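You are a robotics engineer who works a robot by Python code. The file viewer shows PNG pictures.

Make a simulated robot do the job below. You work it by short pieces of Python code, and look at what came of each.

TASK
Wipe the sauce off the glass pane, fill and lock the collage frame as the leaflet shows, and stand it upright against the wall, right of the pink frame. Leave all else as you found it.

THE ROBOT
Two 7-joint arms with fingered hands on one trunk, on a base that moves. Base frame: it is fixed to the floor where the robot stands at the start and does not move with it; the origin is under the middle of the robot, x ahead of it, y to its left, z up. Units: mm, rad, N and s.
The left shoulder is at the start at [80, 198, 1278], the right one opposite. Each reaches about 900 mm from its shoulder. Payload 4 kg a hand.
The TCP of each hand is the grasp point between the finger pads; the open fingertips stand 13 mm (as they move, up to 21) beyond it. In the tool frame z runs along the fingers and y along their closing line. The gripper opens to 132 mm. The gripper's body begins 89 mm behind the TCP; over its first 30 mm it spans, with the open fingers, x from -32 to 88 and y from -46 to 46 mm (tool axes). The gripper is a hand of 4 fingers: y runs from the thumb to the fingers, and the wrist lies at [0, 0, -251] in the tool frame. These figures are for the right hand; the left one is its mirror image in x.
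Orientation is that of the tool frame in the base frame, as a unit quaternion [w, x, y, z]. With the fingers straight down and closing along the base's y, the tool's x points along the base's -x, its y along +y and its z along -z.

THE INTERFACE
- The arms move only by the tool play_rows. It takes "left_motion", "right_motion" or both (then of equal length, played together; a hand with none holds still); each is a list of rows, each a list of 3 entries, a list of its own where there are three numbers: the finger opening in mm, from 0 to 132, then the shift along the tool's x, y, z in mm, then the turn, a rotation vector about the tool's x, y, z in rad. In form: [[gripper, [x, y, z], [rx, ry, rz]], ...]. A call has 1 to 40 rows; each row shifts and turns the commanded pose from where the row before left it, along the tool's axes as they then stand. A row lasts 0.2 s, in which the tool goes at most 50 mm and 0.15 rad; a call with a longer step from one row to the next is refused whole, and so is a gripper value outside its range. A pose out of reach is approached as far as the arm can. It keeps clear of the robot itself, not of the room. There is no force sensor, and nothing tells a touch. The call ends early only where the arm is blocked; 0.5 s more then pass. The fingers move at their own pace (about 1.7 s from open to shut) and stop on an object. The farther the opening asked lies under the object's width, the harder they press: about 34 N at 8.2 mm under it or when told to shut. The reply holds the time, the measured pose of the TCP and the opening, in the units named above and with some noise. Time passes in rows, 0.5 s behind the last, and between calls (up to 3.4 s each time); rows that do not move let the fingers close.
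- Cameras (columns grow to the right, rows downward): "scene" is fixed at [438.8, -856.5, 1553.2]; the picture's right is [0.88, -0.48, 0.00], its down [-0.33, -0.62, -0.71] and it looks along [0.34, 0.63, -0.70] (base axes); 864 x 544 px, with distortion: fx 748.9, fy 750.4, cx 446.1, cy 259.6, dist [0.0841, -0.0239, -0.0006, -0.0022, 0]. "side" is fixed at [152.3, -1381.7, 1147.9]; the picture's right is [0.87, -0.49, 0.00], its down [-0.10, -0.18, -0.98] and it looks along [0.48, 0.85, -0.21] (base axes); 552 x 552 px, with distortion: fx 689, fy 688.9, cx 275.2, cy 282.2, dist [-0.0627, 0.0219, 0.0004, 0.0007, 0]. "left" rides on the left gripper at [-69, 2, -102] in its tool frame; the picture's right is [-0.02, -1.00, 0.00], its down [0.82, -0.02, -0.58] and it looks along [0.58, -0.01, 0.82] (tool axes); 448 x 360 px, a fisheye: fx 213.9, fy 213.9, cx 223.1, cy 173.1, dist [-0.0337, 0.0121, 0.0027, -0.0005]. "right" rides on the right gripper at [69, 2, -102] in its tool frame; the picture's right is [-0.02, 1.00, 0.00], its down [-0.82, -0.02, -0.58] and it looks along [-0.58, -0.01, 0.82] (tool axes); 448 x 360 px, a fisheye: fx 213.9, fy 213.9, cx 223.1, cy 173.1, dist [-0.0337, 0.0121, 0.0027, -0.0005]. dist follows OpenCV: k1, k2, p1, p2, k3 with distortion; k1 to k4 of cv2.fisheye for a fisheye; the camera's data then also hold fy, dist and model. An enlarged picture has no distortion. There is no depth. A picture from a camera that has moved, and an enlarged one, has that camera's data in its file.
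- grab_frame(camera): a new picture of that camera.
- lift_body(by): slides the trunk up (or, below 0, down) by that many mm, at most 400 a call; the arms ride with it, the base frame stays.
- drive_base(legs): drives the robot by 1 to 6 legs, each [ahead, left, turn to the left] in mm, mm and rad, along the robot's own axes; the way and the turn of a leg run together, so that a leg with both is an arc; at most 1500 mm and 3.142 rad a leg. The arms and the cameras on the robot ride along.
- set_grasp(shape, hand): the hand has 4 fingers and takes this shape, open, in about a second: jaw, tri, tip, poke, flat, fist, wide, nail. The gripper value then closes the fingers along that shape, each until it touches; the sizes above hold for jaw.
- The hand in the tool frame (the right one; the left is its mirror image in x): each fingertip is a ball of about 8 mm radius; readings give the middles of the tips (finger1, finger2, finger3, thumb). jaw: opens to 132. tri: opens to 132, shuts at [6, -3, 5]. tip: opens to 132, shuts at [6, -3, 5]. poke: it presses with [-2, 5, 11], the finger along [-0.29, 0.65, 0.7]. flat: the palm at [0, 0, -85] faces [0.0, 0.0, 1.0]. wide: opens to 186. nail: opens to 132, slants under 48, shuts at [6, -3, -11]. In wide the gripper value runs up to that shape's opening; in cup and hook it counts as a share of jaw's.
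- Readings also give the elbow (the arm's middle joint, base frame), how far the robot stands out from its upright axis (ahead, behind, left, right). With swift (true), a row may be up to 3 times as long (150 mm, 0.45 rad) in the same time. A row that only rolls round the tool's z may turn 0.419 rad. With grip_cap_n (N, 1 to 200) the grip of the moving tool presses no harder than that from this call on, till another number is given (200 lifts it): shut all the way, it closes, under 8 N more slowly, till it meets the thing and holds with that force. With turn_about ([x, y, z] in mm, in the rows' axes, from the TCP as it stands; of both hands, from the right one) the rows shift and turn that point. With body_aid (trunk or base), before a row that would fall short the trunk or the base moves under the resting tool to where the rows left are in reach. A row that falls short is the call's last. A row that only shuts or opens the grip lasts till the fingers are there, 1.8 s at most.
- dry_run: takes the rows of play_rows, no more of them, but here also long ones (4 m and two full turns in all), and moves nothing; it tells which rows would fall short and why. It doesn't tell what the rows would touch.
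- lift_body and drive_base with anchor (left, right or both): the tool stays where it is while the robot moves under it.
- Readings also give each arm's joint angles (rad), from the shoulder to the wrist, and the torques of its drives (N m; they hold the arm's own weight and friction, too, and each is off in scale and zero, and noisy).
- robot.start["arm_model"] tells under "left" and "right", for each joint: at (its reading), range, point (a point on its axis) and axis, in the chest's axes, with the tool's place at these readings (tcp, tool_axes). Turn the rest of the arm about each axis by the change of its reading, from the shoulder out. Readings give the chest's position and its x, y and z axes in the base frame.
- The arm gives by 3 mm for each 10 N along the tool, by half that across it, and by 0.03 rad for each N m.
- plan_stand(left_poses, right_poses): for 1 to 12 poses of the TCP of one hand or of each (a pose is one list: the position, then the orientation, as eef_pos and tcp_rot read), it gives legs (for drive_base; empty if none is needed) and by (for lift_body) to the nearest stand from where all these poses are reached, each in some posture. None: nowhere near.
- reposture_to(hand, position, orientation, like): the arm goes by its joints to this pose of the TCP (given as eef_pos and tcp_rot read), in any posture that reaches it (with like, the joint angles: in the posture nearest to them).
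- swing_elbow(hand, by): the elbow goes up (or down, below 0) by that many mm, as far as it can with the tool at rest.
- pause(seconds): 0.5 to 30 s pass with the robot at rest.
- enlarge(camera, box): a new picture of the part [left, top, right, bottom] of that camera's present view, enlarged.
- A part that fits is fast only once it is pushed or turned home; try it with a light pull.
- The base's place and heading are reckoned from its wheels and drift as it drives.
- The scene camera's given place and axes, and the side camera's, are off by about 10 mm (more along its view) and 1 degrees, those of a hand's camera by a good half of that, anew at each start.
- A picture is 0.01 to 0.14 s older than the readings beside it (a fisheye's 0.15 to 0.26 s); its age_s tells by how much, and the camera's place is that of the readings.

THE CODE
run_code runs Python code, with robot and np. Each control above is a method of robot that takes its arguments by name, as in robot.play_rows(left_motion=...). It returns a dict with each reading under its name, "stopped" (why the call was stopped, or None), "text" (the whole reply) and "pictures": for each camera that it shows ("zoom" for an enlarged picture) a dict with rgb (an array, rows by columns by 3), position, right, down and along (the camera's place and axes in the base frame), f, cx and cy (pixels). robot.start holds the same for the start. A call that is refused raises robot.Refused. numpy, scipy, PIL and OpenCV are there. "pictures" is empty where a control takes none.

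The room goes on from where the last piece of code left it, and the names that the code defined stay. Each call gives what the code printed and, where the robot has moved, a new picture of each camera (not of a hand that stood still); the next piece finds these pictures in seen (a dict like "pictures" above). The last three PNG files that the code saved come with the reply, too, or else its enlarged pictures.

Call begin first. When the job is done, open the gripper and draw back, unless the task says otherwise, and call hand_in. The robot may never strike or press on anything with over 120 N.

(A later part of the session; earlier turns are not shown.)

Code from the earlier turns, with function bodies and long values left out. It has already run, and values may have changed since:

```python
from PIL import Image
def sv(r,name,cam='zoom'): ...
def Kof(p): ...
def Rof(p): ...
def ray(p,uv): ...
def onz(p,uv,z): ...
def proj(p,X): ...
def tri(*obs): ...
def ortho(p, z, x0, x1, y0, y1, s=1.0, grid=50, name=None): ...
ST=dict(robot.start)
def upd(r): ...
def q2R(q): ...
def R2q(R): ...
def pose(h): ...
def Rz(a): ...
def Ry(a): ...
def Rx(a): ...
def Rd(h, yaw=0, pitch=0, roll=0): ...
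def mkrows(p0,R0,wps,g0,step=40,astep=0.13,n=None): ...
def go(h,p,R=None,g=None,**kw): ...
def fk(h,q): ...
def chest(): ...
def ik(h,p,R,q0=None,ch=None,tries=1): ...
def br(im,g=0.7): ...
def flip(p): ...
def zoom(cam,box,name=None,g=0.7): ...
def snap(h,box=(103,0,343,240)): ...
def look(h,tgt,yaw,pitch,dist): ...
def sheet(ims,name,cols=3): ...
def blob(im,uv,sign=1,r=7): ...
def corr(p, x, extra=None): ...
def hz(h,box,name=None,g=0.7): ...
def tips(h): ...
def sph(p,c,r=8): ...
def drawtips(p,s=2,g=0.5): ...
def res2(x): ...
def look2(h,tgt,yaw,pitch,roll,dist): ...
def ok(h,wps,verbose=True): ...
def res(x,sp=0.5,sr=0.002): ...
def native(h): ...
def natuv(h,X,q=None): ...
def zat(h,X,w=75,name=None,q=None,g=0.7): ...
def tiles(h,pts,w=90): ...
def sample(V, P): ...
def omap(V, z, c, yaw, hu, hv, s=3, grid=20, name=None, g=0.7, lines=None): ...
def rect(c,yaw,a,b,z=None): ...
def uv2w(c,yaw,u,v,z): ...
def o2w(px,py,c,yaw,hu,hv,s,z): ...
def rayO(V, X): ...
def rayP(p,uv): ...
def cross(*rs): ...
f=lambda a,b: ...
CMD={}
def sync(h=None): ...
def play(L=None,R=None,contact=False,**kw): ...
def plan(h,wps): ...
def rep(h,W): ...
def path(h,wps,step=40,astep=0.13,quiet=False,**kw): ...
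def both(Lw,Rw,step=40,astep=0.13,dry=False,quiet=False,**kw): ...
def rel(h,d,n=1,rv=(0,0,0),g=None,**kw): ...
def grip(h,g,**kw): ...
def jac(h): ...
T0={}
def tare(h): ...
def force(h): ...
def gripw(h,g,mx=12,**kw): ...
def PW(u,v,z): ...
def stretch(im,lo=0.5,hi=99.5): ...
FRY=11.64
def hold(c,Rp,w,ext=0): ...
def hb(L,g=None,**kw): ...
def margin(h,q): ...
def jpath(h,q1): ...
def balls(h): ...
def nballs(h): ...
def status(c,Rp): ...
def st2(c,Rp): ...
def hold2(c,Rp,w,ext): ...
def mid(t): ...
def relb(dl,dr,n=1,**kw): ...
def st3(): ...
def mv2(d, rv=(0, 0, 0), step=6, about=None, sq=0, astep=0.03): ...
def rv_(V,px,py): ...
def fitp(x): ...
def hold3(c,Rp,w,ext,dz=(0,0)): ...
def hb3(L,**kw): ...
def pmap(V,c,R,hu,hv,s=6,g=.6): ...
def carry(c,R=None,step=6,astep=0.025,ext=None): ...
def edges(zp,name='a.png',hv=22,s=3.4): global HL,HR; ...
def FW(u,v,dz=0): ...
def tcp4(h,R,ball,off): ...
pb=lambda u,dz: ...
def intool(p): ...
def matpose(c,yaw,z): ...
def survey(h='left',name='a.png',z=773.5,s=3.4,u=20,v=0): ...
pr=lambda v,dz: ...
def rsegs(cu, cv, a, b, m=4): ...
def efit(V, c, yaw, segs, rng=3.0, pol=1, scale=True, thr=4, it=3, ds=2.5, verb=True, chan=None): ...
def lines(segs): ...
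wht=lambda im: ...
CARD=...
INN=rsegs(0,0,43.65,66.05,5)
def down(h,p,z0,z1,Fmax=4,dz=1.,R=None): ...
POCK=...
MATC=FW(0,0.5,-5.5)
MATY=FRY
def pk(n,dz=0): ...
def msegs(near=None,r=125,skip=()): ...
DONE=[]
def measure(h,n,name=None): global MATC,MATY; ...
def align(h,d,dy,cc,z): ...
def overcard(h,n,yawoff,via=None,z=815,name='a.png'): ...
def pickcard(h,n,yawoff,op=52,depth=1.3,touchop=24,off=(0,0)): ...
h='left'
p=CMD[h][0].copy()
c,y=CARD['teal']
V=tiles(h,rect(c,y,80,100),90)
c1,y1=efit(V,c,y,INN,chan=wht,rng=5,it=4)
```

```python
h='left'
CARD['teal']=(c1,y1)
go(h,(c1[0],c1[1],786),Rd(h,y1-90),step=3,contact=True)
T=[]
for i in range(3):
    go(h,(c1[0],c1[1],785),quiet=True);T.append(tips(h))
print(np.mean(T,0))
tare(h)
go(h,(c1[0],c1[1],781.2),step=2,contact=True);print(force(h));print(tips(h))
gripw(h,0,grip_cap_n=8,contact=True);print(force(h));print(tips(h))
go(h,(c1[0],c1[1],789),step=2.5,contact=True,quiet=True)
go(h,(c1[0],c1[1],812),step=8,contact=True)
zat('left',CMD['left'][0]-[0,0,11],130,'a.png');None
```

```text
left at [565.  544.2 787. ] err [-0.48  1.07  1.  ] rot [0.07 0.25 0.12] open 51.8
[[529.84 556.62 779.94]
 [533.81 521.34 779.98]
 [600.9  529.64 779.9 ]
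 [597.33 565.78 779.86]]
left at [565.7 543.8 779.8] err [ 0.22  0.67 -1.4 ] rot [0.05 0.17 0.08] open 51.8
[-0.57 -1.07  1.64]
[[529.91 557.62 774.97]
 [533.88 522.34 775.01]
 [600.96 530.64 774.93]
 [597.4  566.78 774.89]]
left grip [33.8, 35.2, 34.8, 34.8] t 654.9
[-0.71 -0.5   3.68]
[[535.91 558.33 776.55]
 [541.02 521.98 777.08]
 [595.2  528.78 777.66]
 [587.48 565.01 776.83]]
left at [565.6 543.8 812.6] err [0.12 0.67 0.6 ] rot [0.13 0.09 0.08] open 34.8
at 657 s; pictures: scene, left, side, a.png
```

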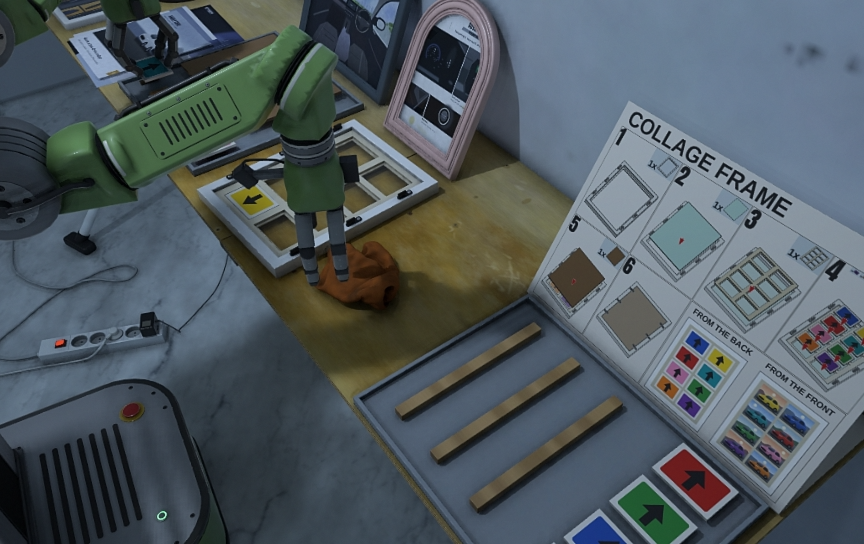

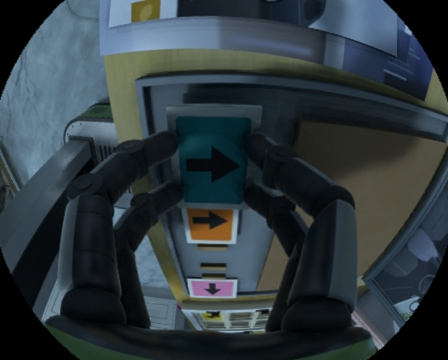

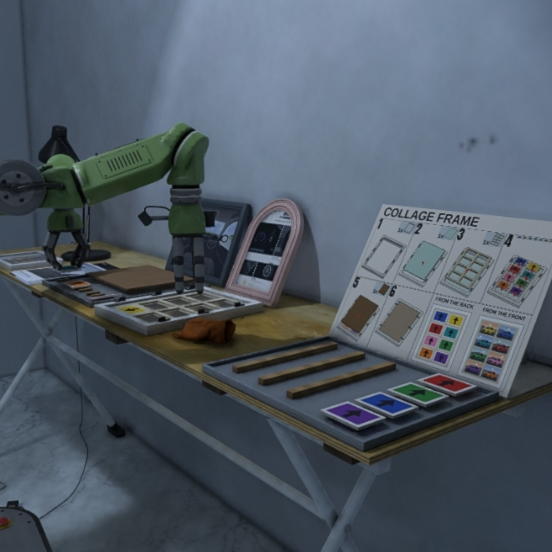

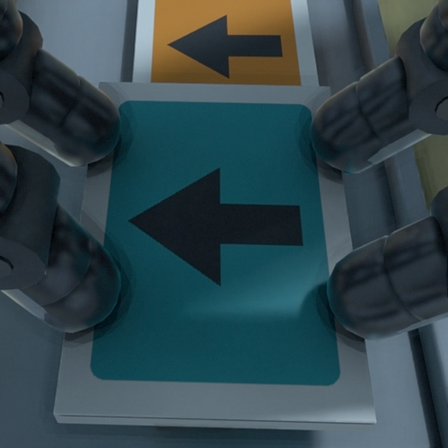

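```python
h='left';n='teal'
t=pk(n)
W=[((605,450,835),Rd(h,-40),0),((640,280,835),Rd(h,40),0),((t[0],t[1],825),Rd(h,FRY+90),0)]
assert ok(h,W)
path(h,W,step=25,astep=.12)
go(h,(t[0],t[1],792),step=8)
for z in (790,789):
    d,dy,cc=measure(h,n);align(h,d,dy,cc,z)
d,dy,cc=measure(h,n,'a.png');print(ST[h+'_opening'],pose(h)[0]-cc)
```

```text
left at [678.1 125.5 824.1] err [ 1.08 -1.28 -0.9 ] rot [-0.18  0.14  0.13] open 34.8
left at [677.5 125.6 789.7] err [ 0.48 -1.18 -2.3 ] rot [ 0.18 -0.    0.11] open 34.8
fit c [719.25  86.63 769.57] yaw 11.31 inl 274/441 per side [89, 109, 58, 18]
fit c [678.28 125.94 779.75] yaw 11.72 inl 57/70 per side [16, 15, 13, 13]
pocket-card [ -0.54   0.41 -10.18] dyaw -0.41
fit c [719.05  86.6  769.19] yaw 11.36 inl 285/441 per side [96, 108, 58, 23]
fit c [677.23 126.17 777.4 ] yaw 11.25 inl 58/70 per side [17, 15, 13, 13]
pocket-card [ 0.2  -0.03 -8.21] dyaw 0.11
fit c [718.55  86.97 769.28] yaw 11.30 inl 294/441 per side [96, 110, 60, 28]
fit c [676.77 126.65 776.79] yaw 11.20 inl 58/70 per side [17, 15, 13, 13]
pocket-card [ 0.2  -0.09 -7.51] dyaw 0.09
34.8 [ 0.33  0.25 11.01]
at 667 s; pictures: scene, left, side, a.png
```

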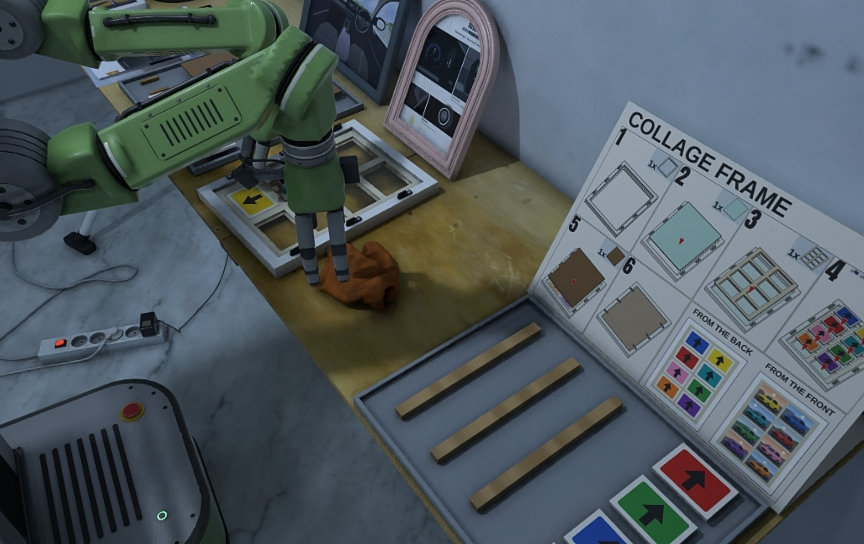

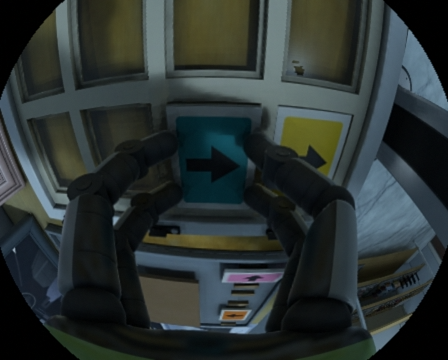

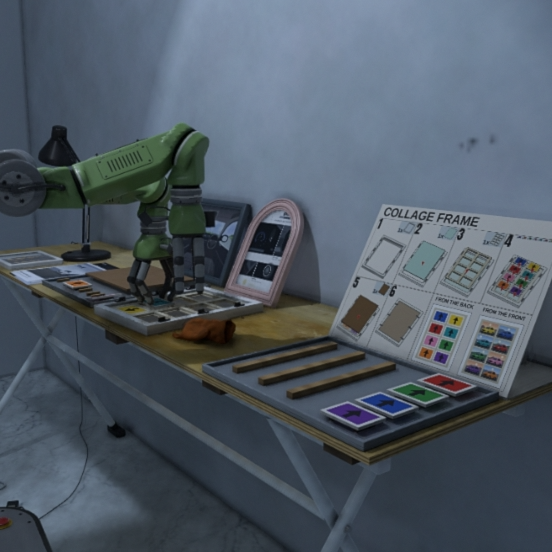

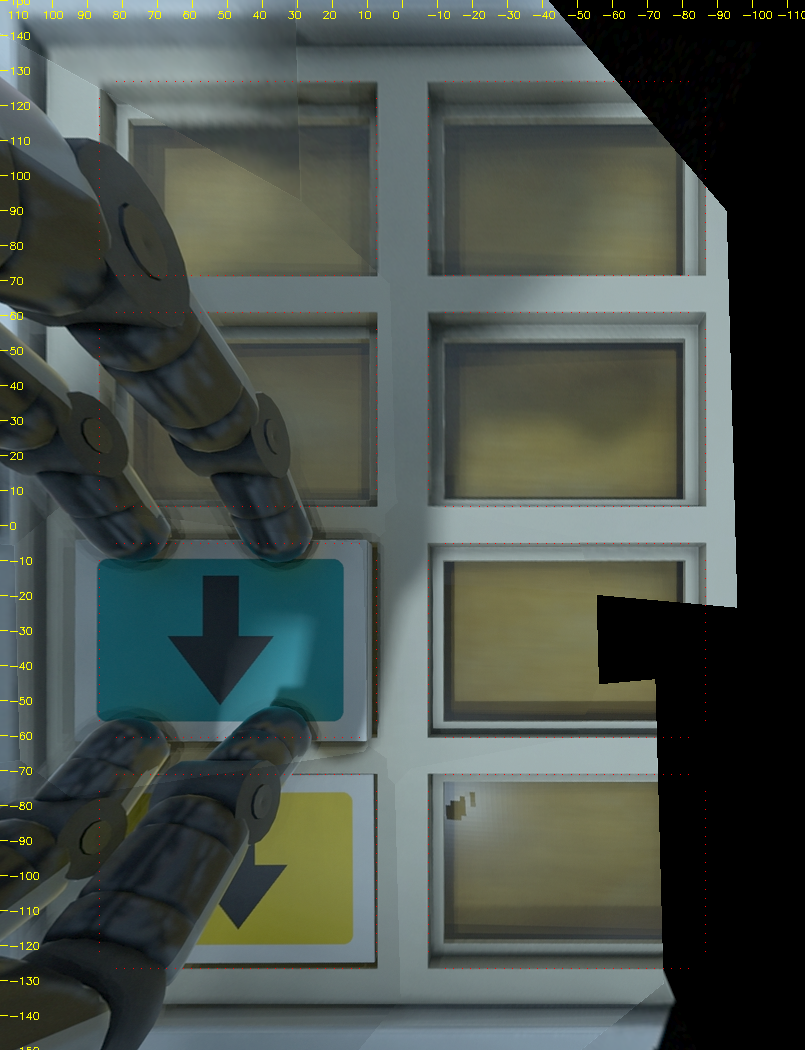

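```python
def lower(h,z0,z1,Fmax=3.5,dz=.7):
    p=CMD[h][0].copy();go(h,(p[0],p[1],z0),contact=True,quiet=True);t=np.array(ST[h+'_joint torques']);upd(robot.pause(seconds=.5));T0[h]=(t+ST[h+'_joint torques'])/2;log=[]
    for z in np.arange(z0-dz,z1-.01,-dz):
        go(h,(p[0],p[1],z),contact=True,quiet=True);F=force(h);log.append((float(round(z,1)),round(float(F[2]),1)))
        if F[2]>Fmax: break
    print(log,'contact',round(z+max(F[2],0)/3.2,1))
def corners(h,n,name='b.png',w=40):
    c=pk(n);U=Rz(MATY)
    ims=[br(zat(h,c+U@[u,v,0],w)['rgb'],.7) for u,v in [(-27,39),(27,39),(-27,-40),(27,-40)]]
    Image.fromarray(np.vstack([np.hstack(ims[:2]),np.hstack(ims[2:])])).save(name)
h='left';n='teal'
align(h,d,dy,cc,788)
lower(h,787.5,780)
d,dy,cc=measure(h,n);corners(h,n)
```

```text
[(786.8, 0.3), (786.1, 0.7), (785.4, 0.3), (784.7, 0.1), (784.0, 0.3), (783.3, 0.4), (782.6, 0.2), (781.9, 1.3), (781.2, 2.4), (780.5, 4.5)] contact 781.9
fit c [718.1   86.37 769.68] yaw 11.30 inl 330/441 per side [103, 110, 76, 41]
fit c [676.57 126.02 770.14] yaw 11.71 inl 58/70 per side [17, 15, 13, 13]
pocket-card [-0.04 -0.02 -0.46] dyaw -0.41
at 674 s; pictures: scene, left, side, b.png
```

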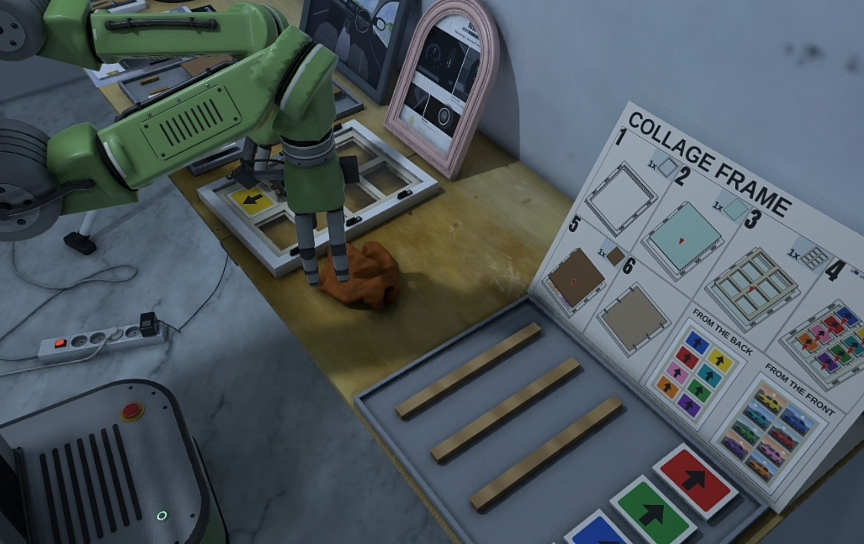

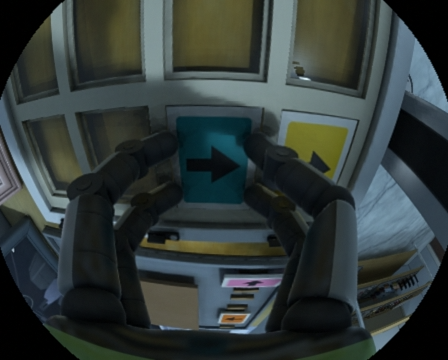

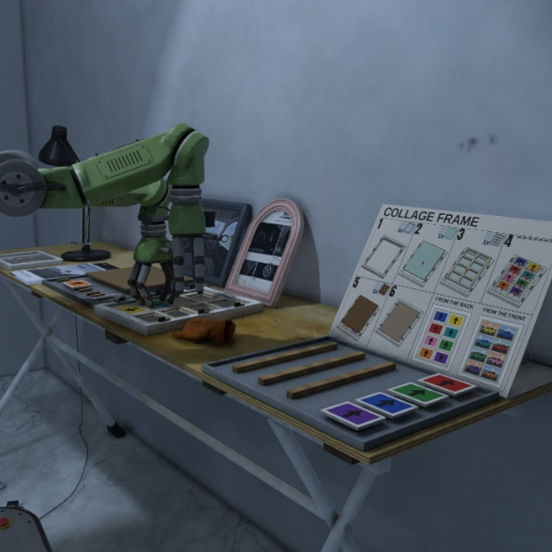

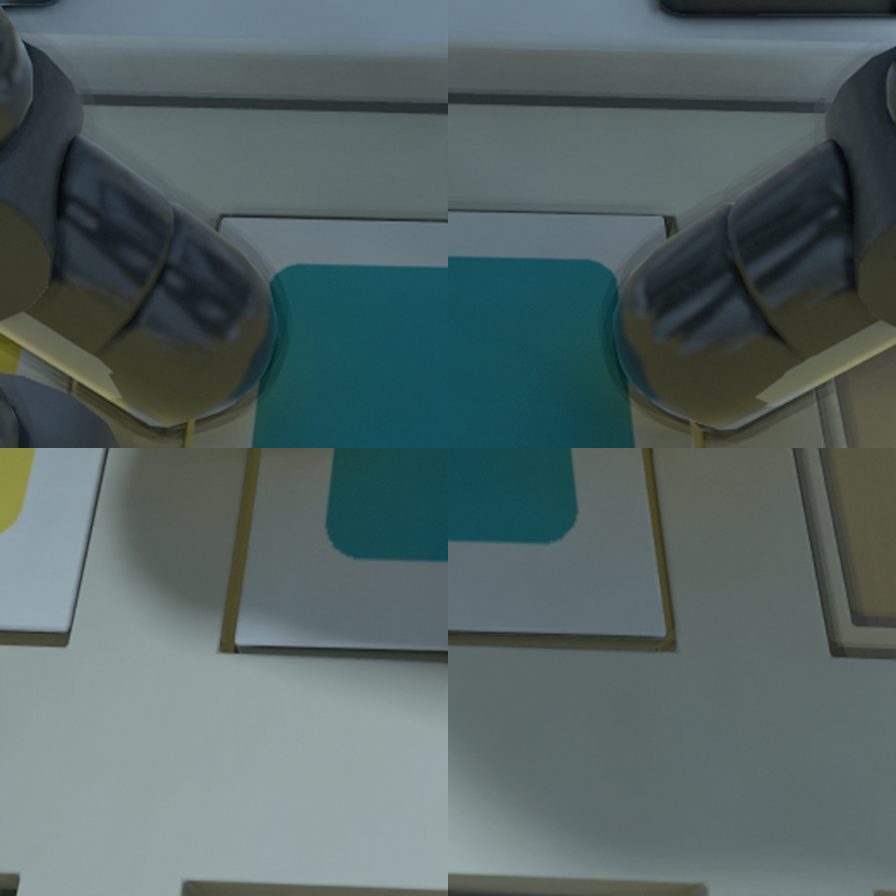

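```python
def release(h,n,op=42,name='a.png'):
    p=CMD[h][0].copy()
    go(h,p+[0,0,1],contact=True,quiet=True)
    gripw(h,op,contact=True)
    go(h,p+[0,0,8],step=4,contact=True,quiet=True)
    go(h,(p[0],p[1],835),step=15,contact=True,quiet=True)
    gripw(h,90);DONE.append(n)
    V=tiles(h,rect(MATC+Rz(MATY)@[POCK[n][0]*.7,0,0],FRY,170,200),100)
    omap(V,768.4,MATC,MATY,140,105,3.6,10,name,lines=None);return V
V=release('left','teal')
```

```text
left grip [42.7, 43.9, 43.4, 42.9, 42.9] t 677.2
left grip [87.0, 87.0] t 680.6
at 681 s; pictures: scene, left, side, a.png
```

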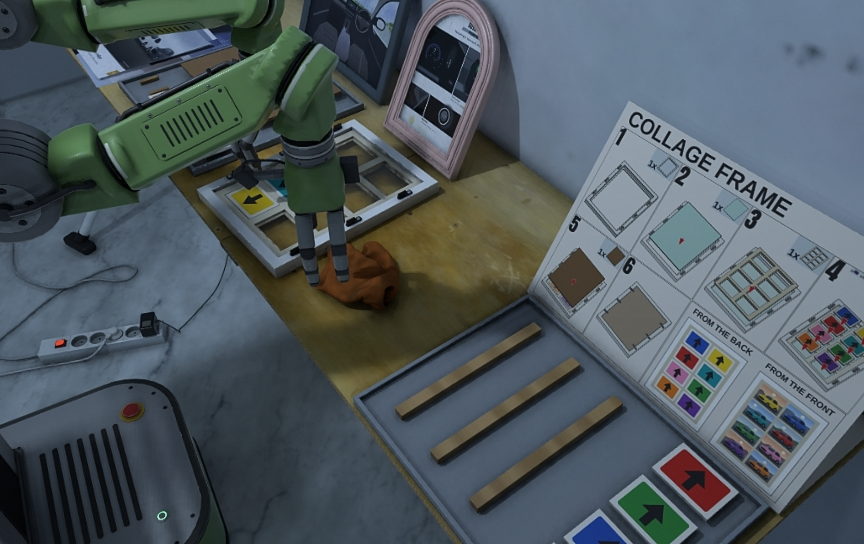

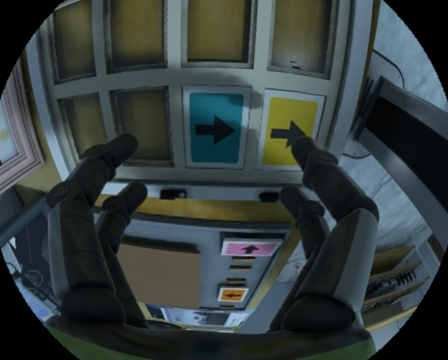

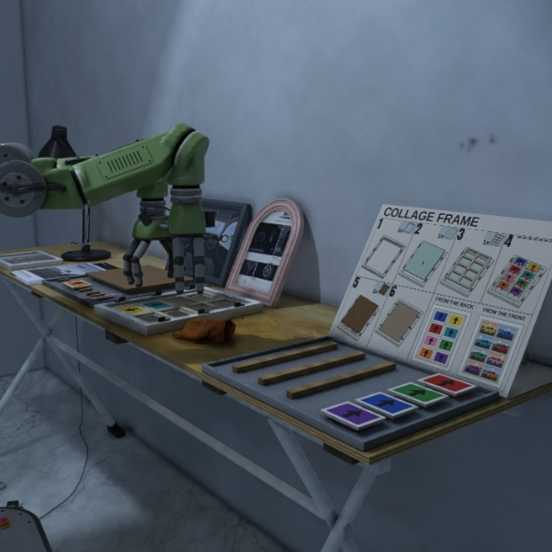

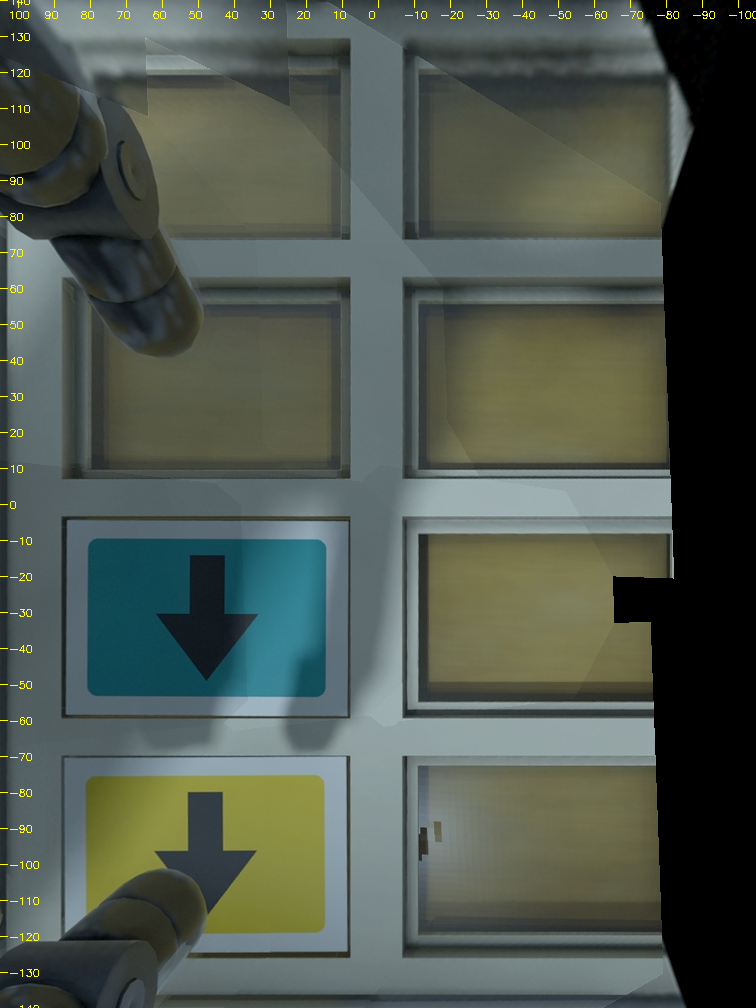

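```python
h='left'
W=[((640,220,850),Rd(h,50),100),((597,288,830),Rd(h,8),100)]
assert ok(h,W);path(h,W);upd(robot.pause(seconds=.5))
print(ST['left_joint angles'])
V1=tiles(h,rect(np.array([595,288,768]),8,140,130),80)
omap(V1,768,(595,288),8,70,70,6,10,'a.png');print(V1['position'])
```

```text
left at [596.6 289.7 828.9] err [-0.4  1.7 -1.1] rot [-0.22 -0.13 -0.09] open 98.6
[-0.023, -0.576, 1.367, 1.002, 0.808, -2.243, -0.604]
[523.   282.46 932.06]
at 684 s; pictures: scene, left, side, a.png
```

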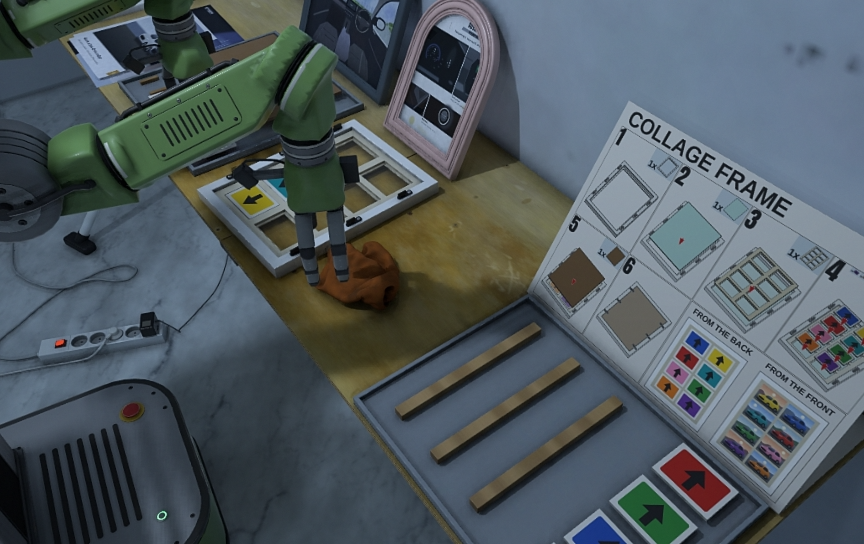

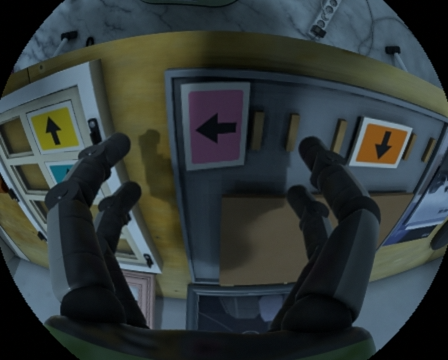

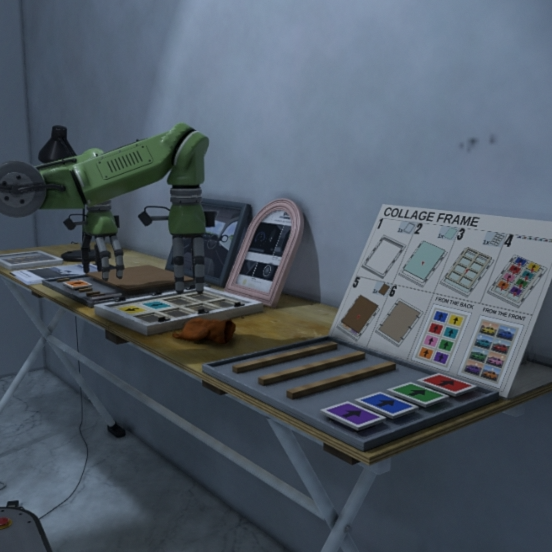

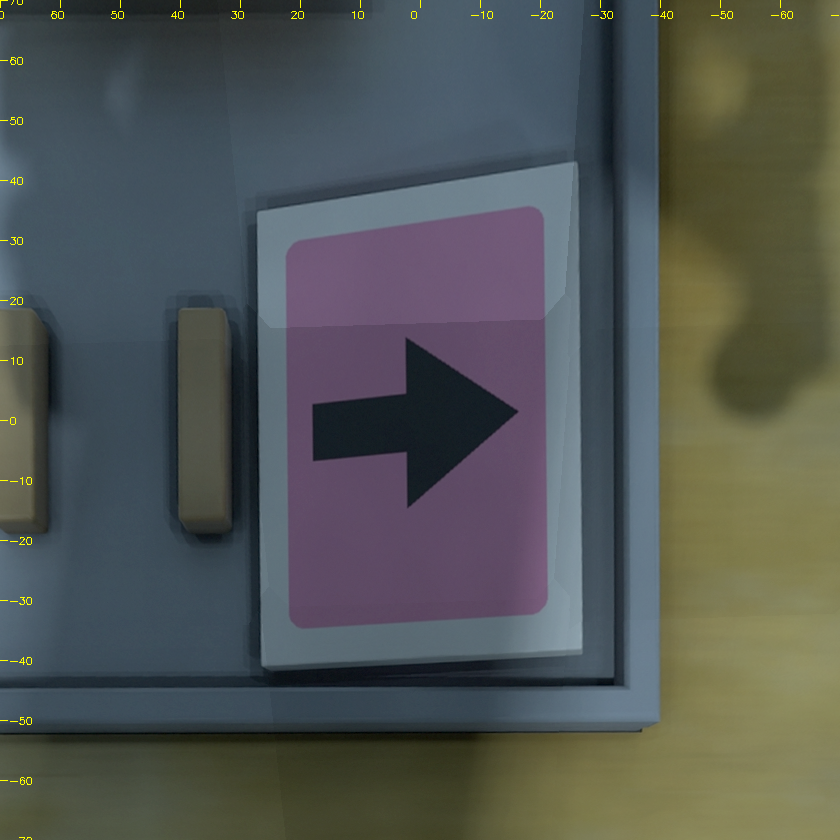

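```python
h='left'
PC=np.array([595,288,770.]);U8=Rz(8.3)
gripw(h,24)
R=Rd(h,8.3,0,2.5)
p=PC+U8@[1,-1.5,0]
go(h,(p[0],p[1],805),R,step=10)
for z in (799,797,795): go(h,(p[0],p[1],z),quiet=True)
print((tips(h)-PC)@U8)
zc=down(h,p,790,778,Fmax=2.5,dz=1.)
print((tips(h)-PC)@U8)
V1=tiles(h,rect(np.array([595,288,768]),8,120,110),80)
omap(V1,770.7,(595,288),8,60,60,6,10,'a.png');print(V1['position'])
```

```text
left grip [23.9, 23.9] t 686.6
left at [597.3 287.  804.6] err [ 1.09  0.34 -0.4 ] rot [-0.1   0.16 -0.26] open 23.9
[[-16.92 -20.95  18.5 ]
 [ 20.08 -22.02  18.32]
 [ 19.87  18.84  20.05]
 [-17.14  18.23  19.65]]
left down [(789.0, 0.3), (788.0, -0.1), (787.0, 0.5), (786.0, 0.4), (785.0, 0.2), (784.0, -1.5), (783.0, -0.4), (782.0, 4.4)] contact at 783.4
[[-18.11 -21.12   7.5 ]
 [ 18.89 -22.11   7.32]
 [ 18.6   18.76   9.05]
 [-18.41  18.07   8.65]]
[523.9  275.76 885.5 ]
at 695 s; pictures: scene, left, side, a.png
```

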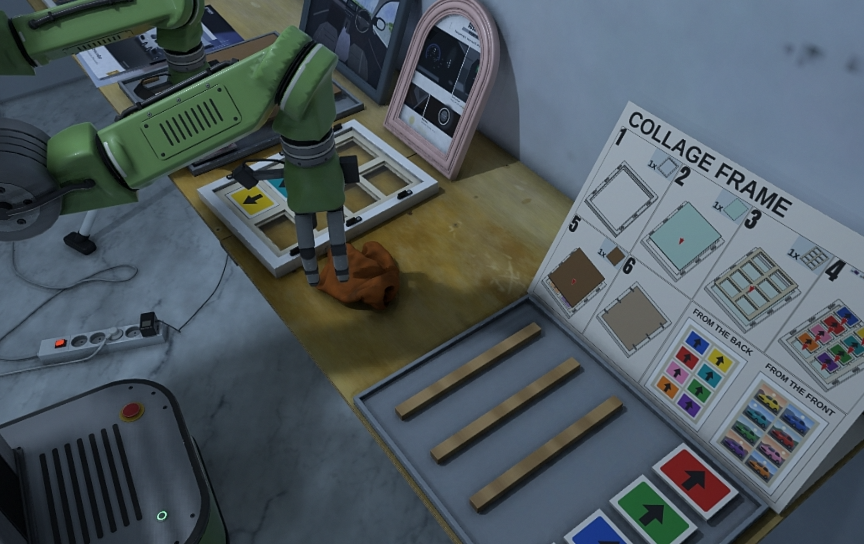

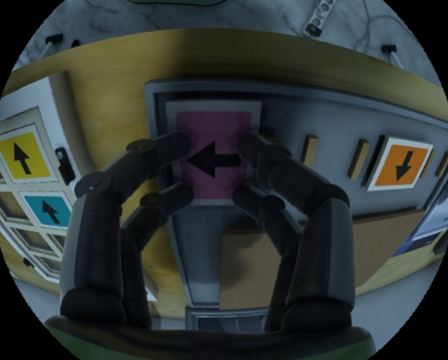

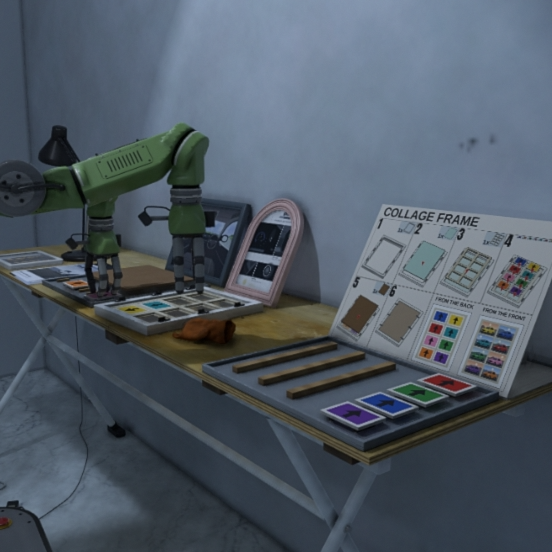

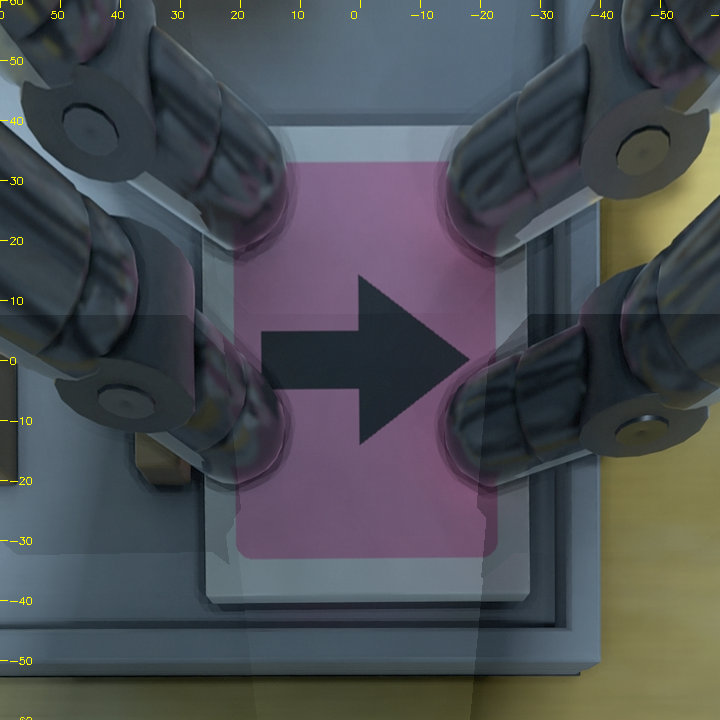

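```python
h='left'
for i in range(10):
    rel(h,U8@[0.1,1,0],contact=True,quiet=True);F=force(h)@U8;print(np.round(F,1),end=' ')
    if abs(F[1])>5: break
print()
V1=tiles(h,rect(np.array([595,298,768]),8,120,110),80)
omap(V1,770.7,(595,288),8,60,60,6,10,'a.png');print(V1['position'])
```

```text
[-0.1 -1.1  3.3] [ 0.7 -0.9  2.1] [ 0.6 -1.2  2.7] [ 0.5 -1.   3.1] [ 0.2 -1.   3.1] [-0.1 -0.9  3.7] [ 1.1 -0.9  2.4] [ 0.8 -1.   2. ] [ 0.9 -0.3  1.9] [ 0.7 -0.2  2.7] 
[521.6  285.96 886.9 ]
at 700 s; pictures: scene, left, side, a.png
```

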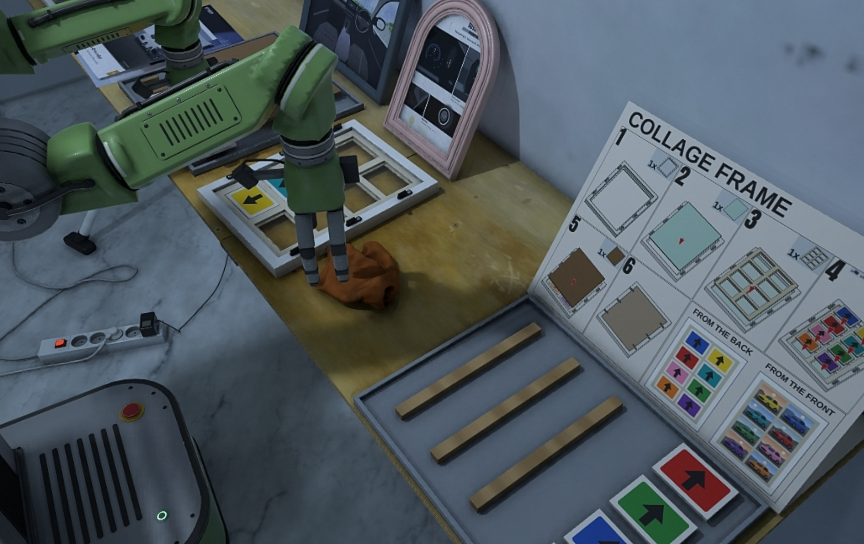

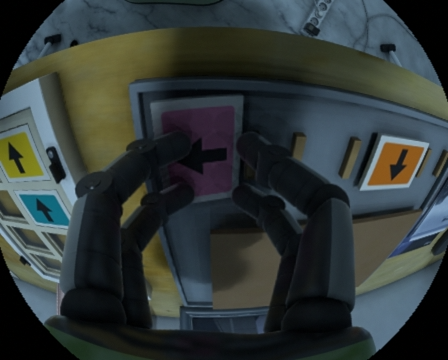

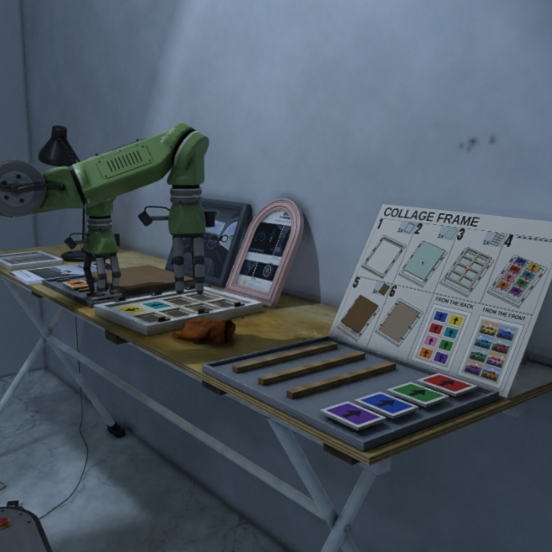

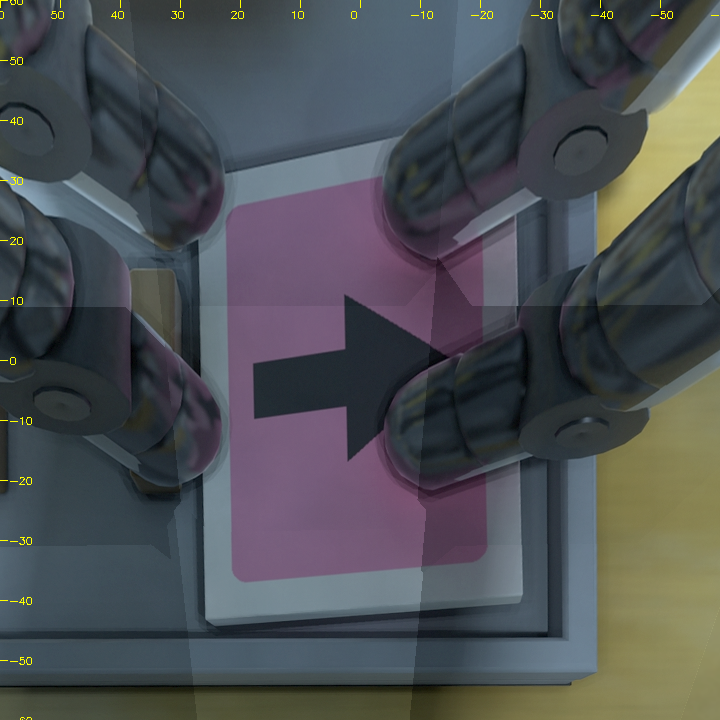

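```python
h='left'
p=CMD[h][0].copy()
go(h,(p[0],p[1],797),step=5,contact=True,quiet=True)
gripw(h,46)
R=Rd(h,8.3,0,0)
p=PC+U8@[1,6,0]
for z in (797,795,793): go(h,(p[0],p[1],z),R,quiet=True)
print((tips(h)-PC)@U8)
zc=down(h,p,790,779,Fmax=2.,dz=1.)
print((tips(h)-PC)@U8)
V1=tiles(h,rect(np.array([595,293,768]),8,120,110),80)
omap(V1,770.7,(595,288),8,60,60,6,10,'a.png');print(V1['position'])
```

```text
left grip [45.4, 45.3] t 702.2
[[-15.36 -25.31  19.04]
 [ 20.94 -24.72  18.77]
 [ 20.91  36.88  18.96]
 [-15.99  37.29  19.04]]
left down [(789.0, -0.0), (788.0, -1.4), (787.0, -0.4), (786.0, -0.6), (785.0, -0.2), (784.0, -1.0), (783.0, -1.2), (782.0, 0.1), (781.0, -0.8), (780.0, -0.3), (779.0, 1.3)] contact at 779.4
[[-17.62 -26.31   5.57]
 [ 18.68 -25.71   5.36]
 [ 18.66  35.89   5.42]
 [-18.25  36.29   5.44]]
[519.76 286.3  882.89]
at 710 s; pictures: scene, left, side, a.png
```

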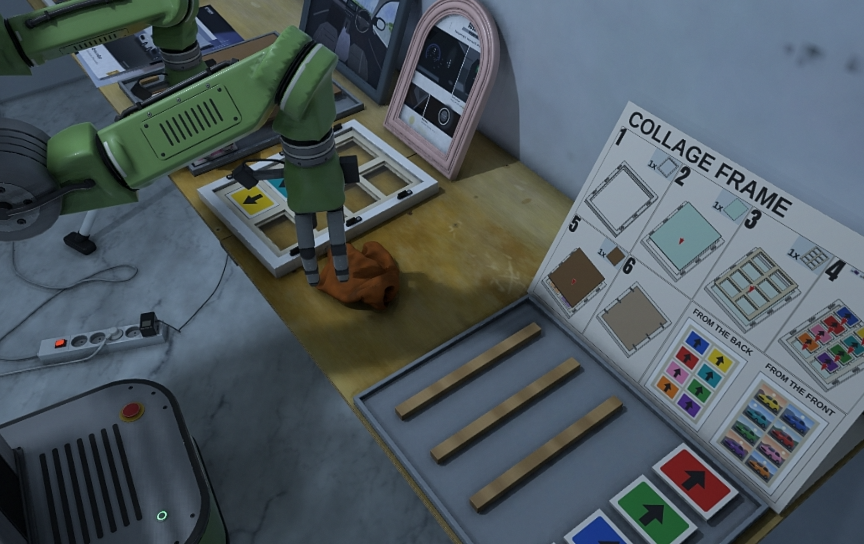

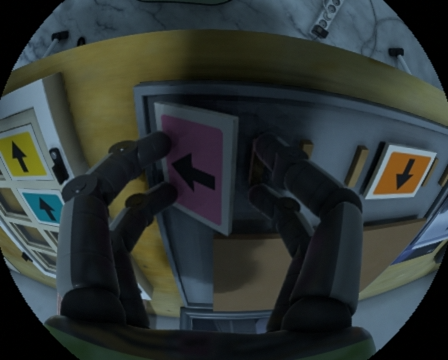

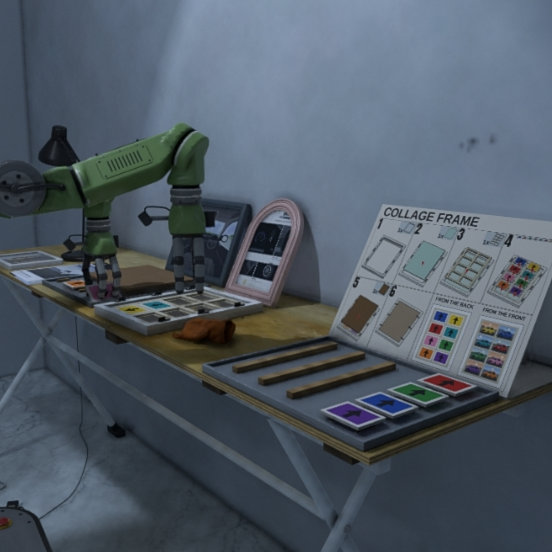

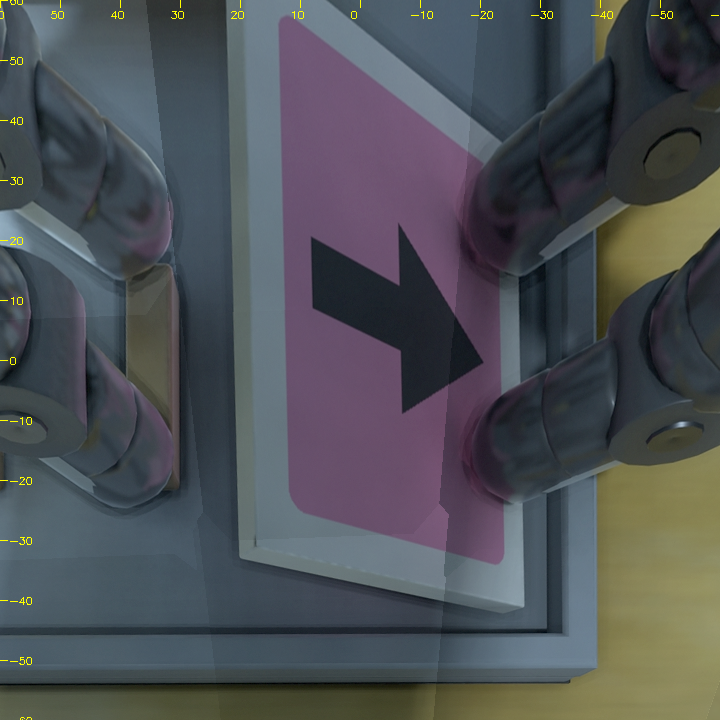

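```python
h='left'
def pv(name='a.png'):
    V1=tiles(h,rect(np.array([595,293,768]),8,120,110),80)
    omap(V1,770.7,(595,288),8,60,60,6,10,name);print(np.round((tips(h)-PC)@U8,1).tolist(),np.round(force(h)@U8,1),CMD[h][0][2])
for i in range(3): rel(h,U8@[0,-.6,.85],contact=True,quiet=True)
upd(robot.pause(seconds=.5));pv()
```

```text
[[-17.1, -26.5, 7.6], [19.2, -24.8, 7.2], [19.1, 35.7, 7.4], [-17.8, 36.1, 7.4]] [ 0.6  0.1 -1.6] 781.5500000000001
at 713 s; pictures: scene, side, a.png
```

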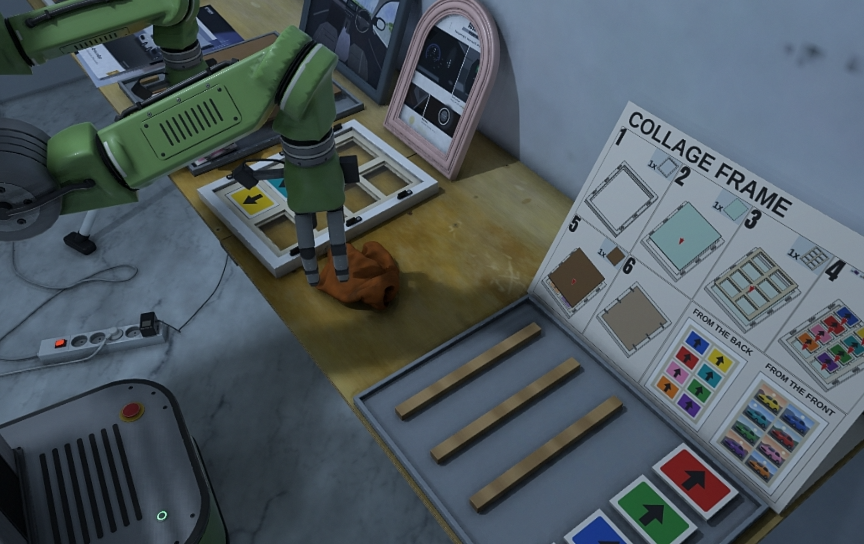

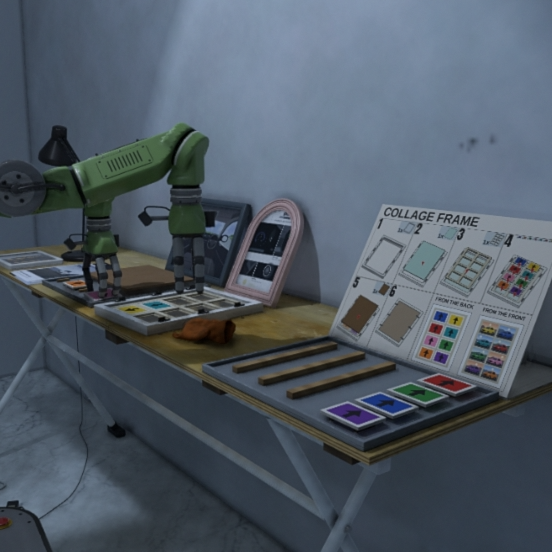

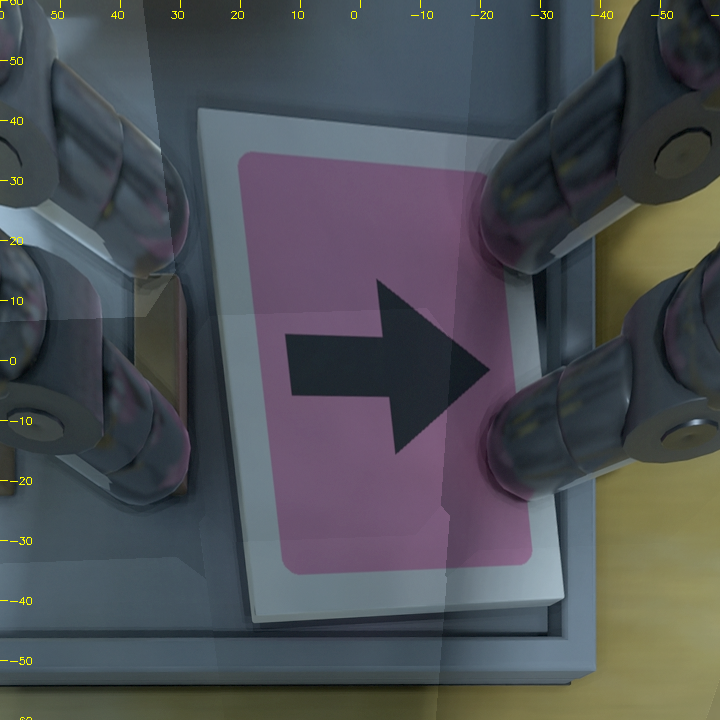

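```python
for i in range(4): rel(h,U8@[0,1,0],contact=True,quiet=True)
upd(robot.pause(seconds=.5));pv()
```

```text
[[-18.0, -22.5, 7.8], [18.3, -22.1, 7.4], [18.3, 39.7, 7.6], [-18.6, 40.1, 7.7]] [ 0.2 -0.1 -0.5] 781.5500000000001
at 715 s; pictures: scene, left, side, a.png
```

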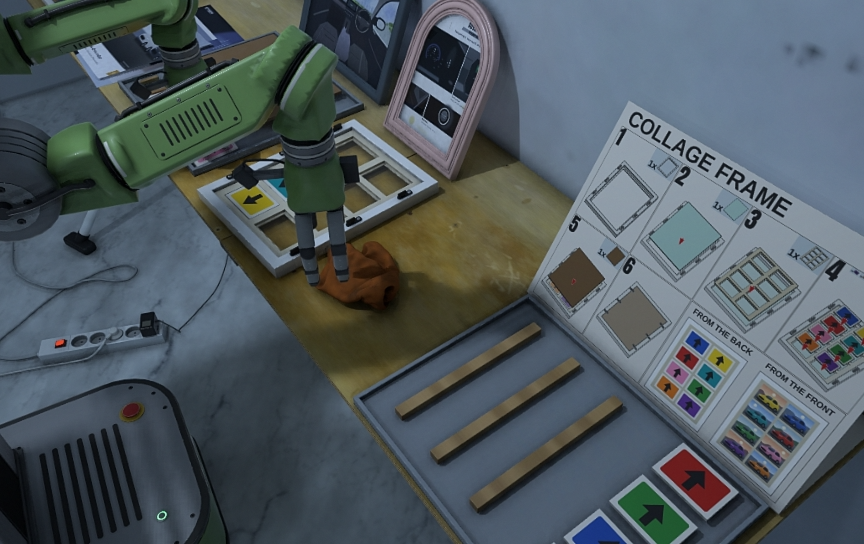

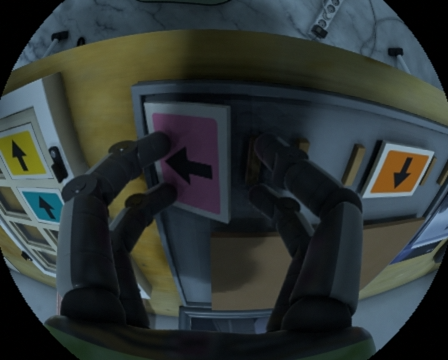

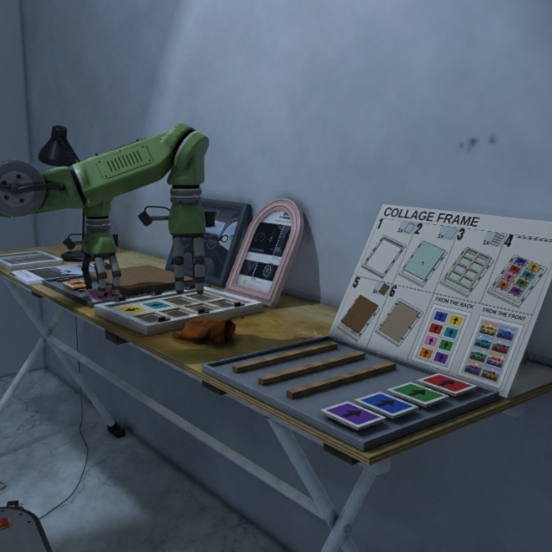

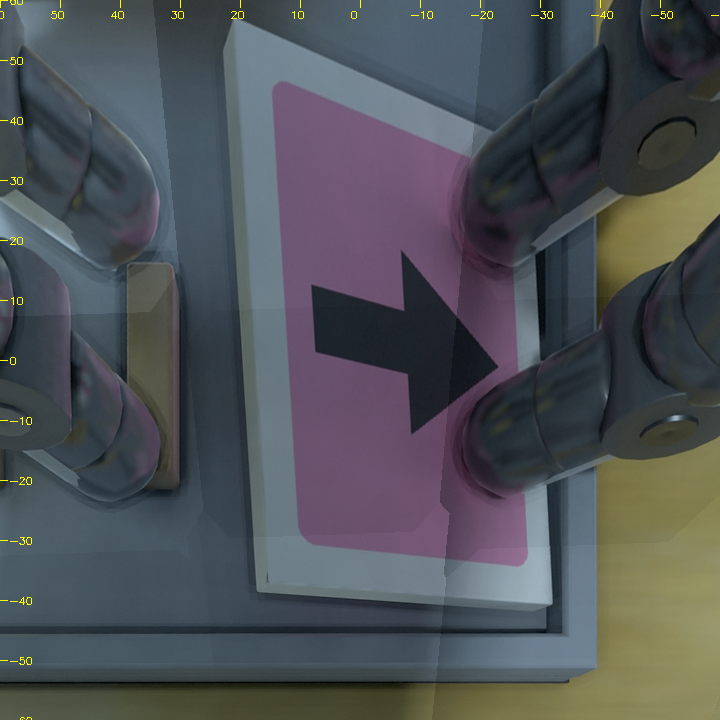

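```python
for i in range(4): rel(h,U8@[0,-.5,1],contact=True,quiet=True)
rel(h,[0,0,6],n=5,contact=True,quiet=True)
p=CMD[h][0];go(h,(p[0],p[1],815),g=46,step=10,quiet=True);gripw(h,80)
upd(robot.pause(seconds=.5));pv()
print(V1['position'],(native(h)['position']-PC)@U8)
```

```text
left grip [78.5, 79.2, 79.2] t 720.8
[[-17.4, -41.4, 39.6], [18.3, -41.6, 39.5], [18.1, 53.7, 39.8], [-18.9, 54.5, 39.6]] [ 0.9  0.1 -1. ] 814.960827392
[519.76 286.3  882.89] [-74.74  10.04 147.1 ]
at 721 s; pictures: scene, left, side, a.png
```

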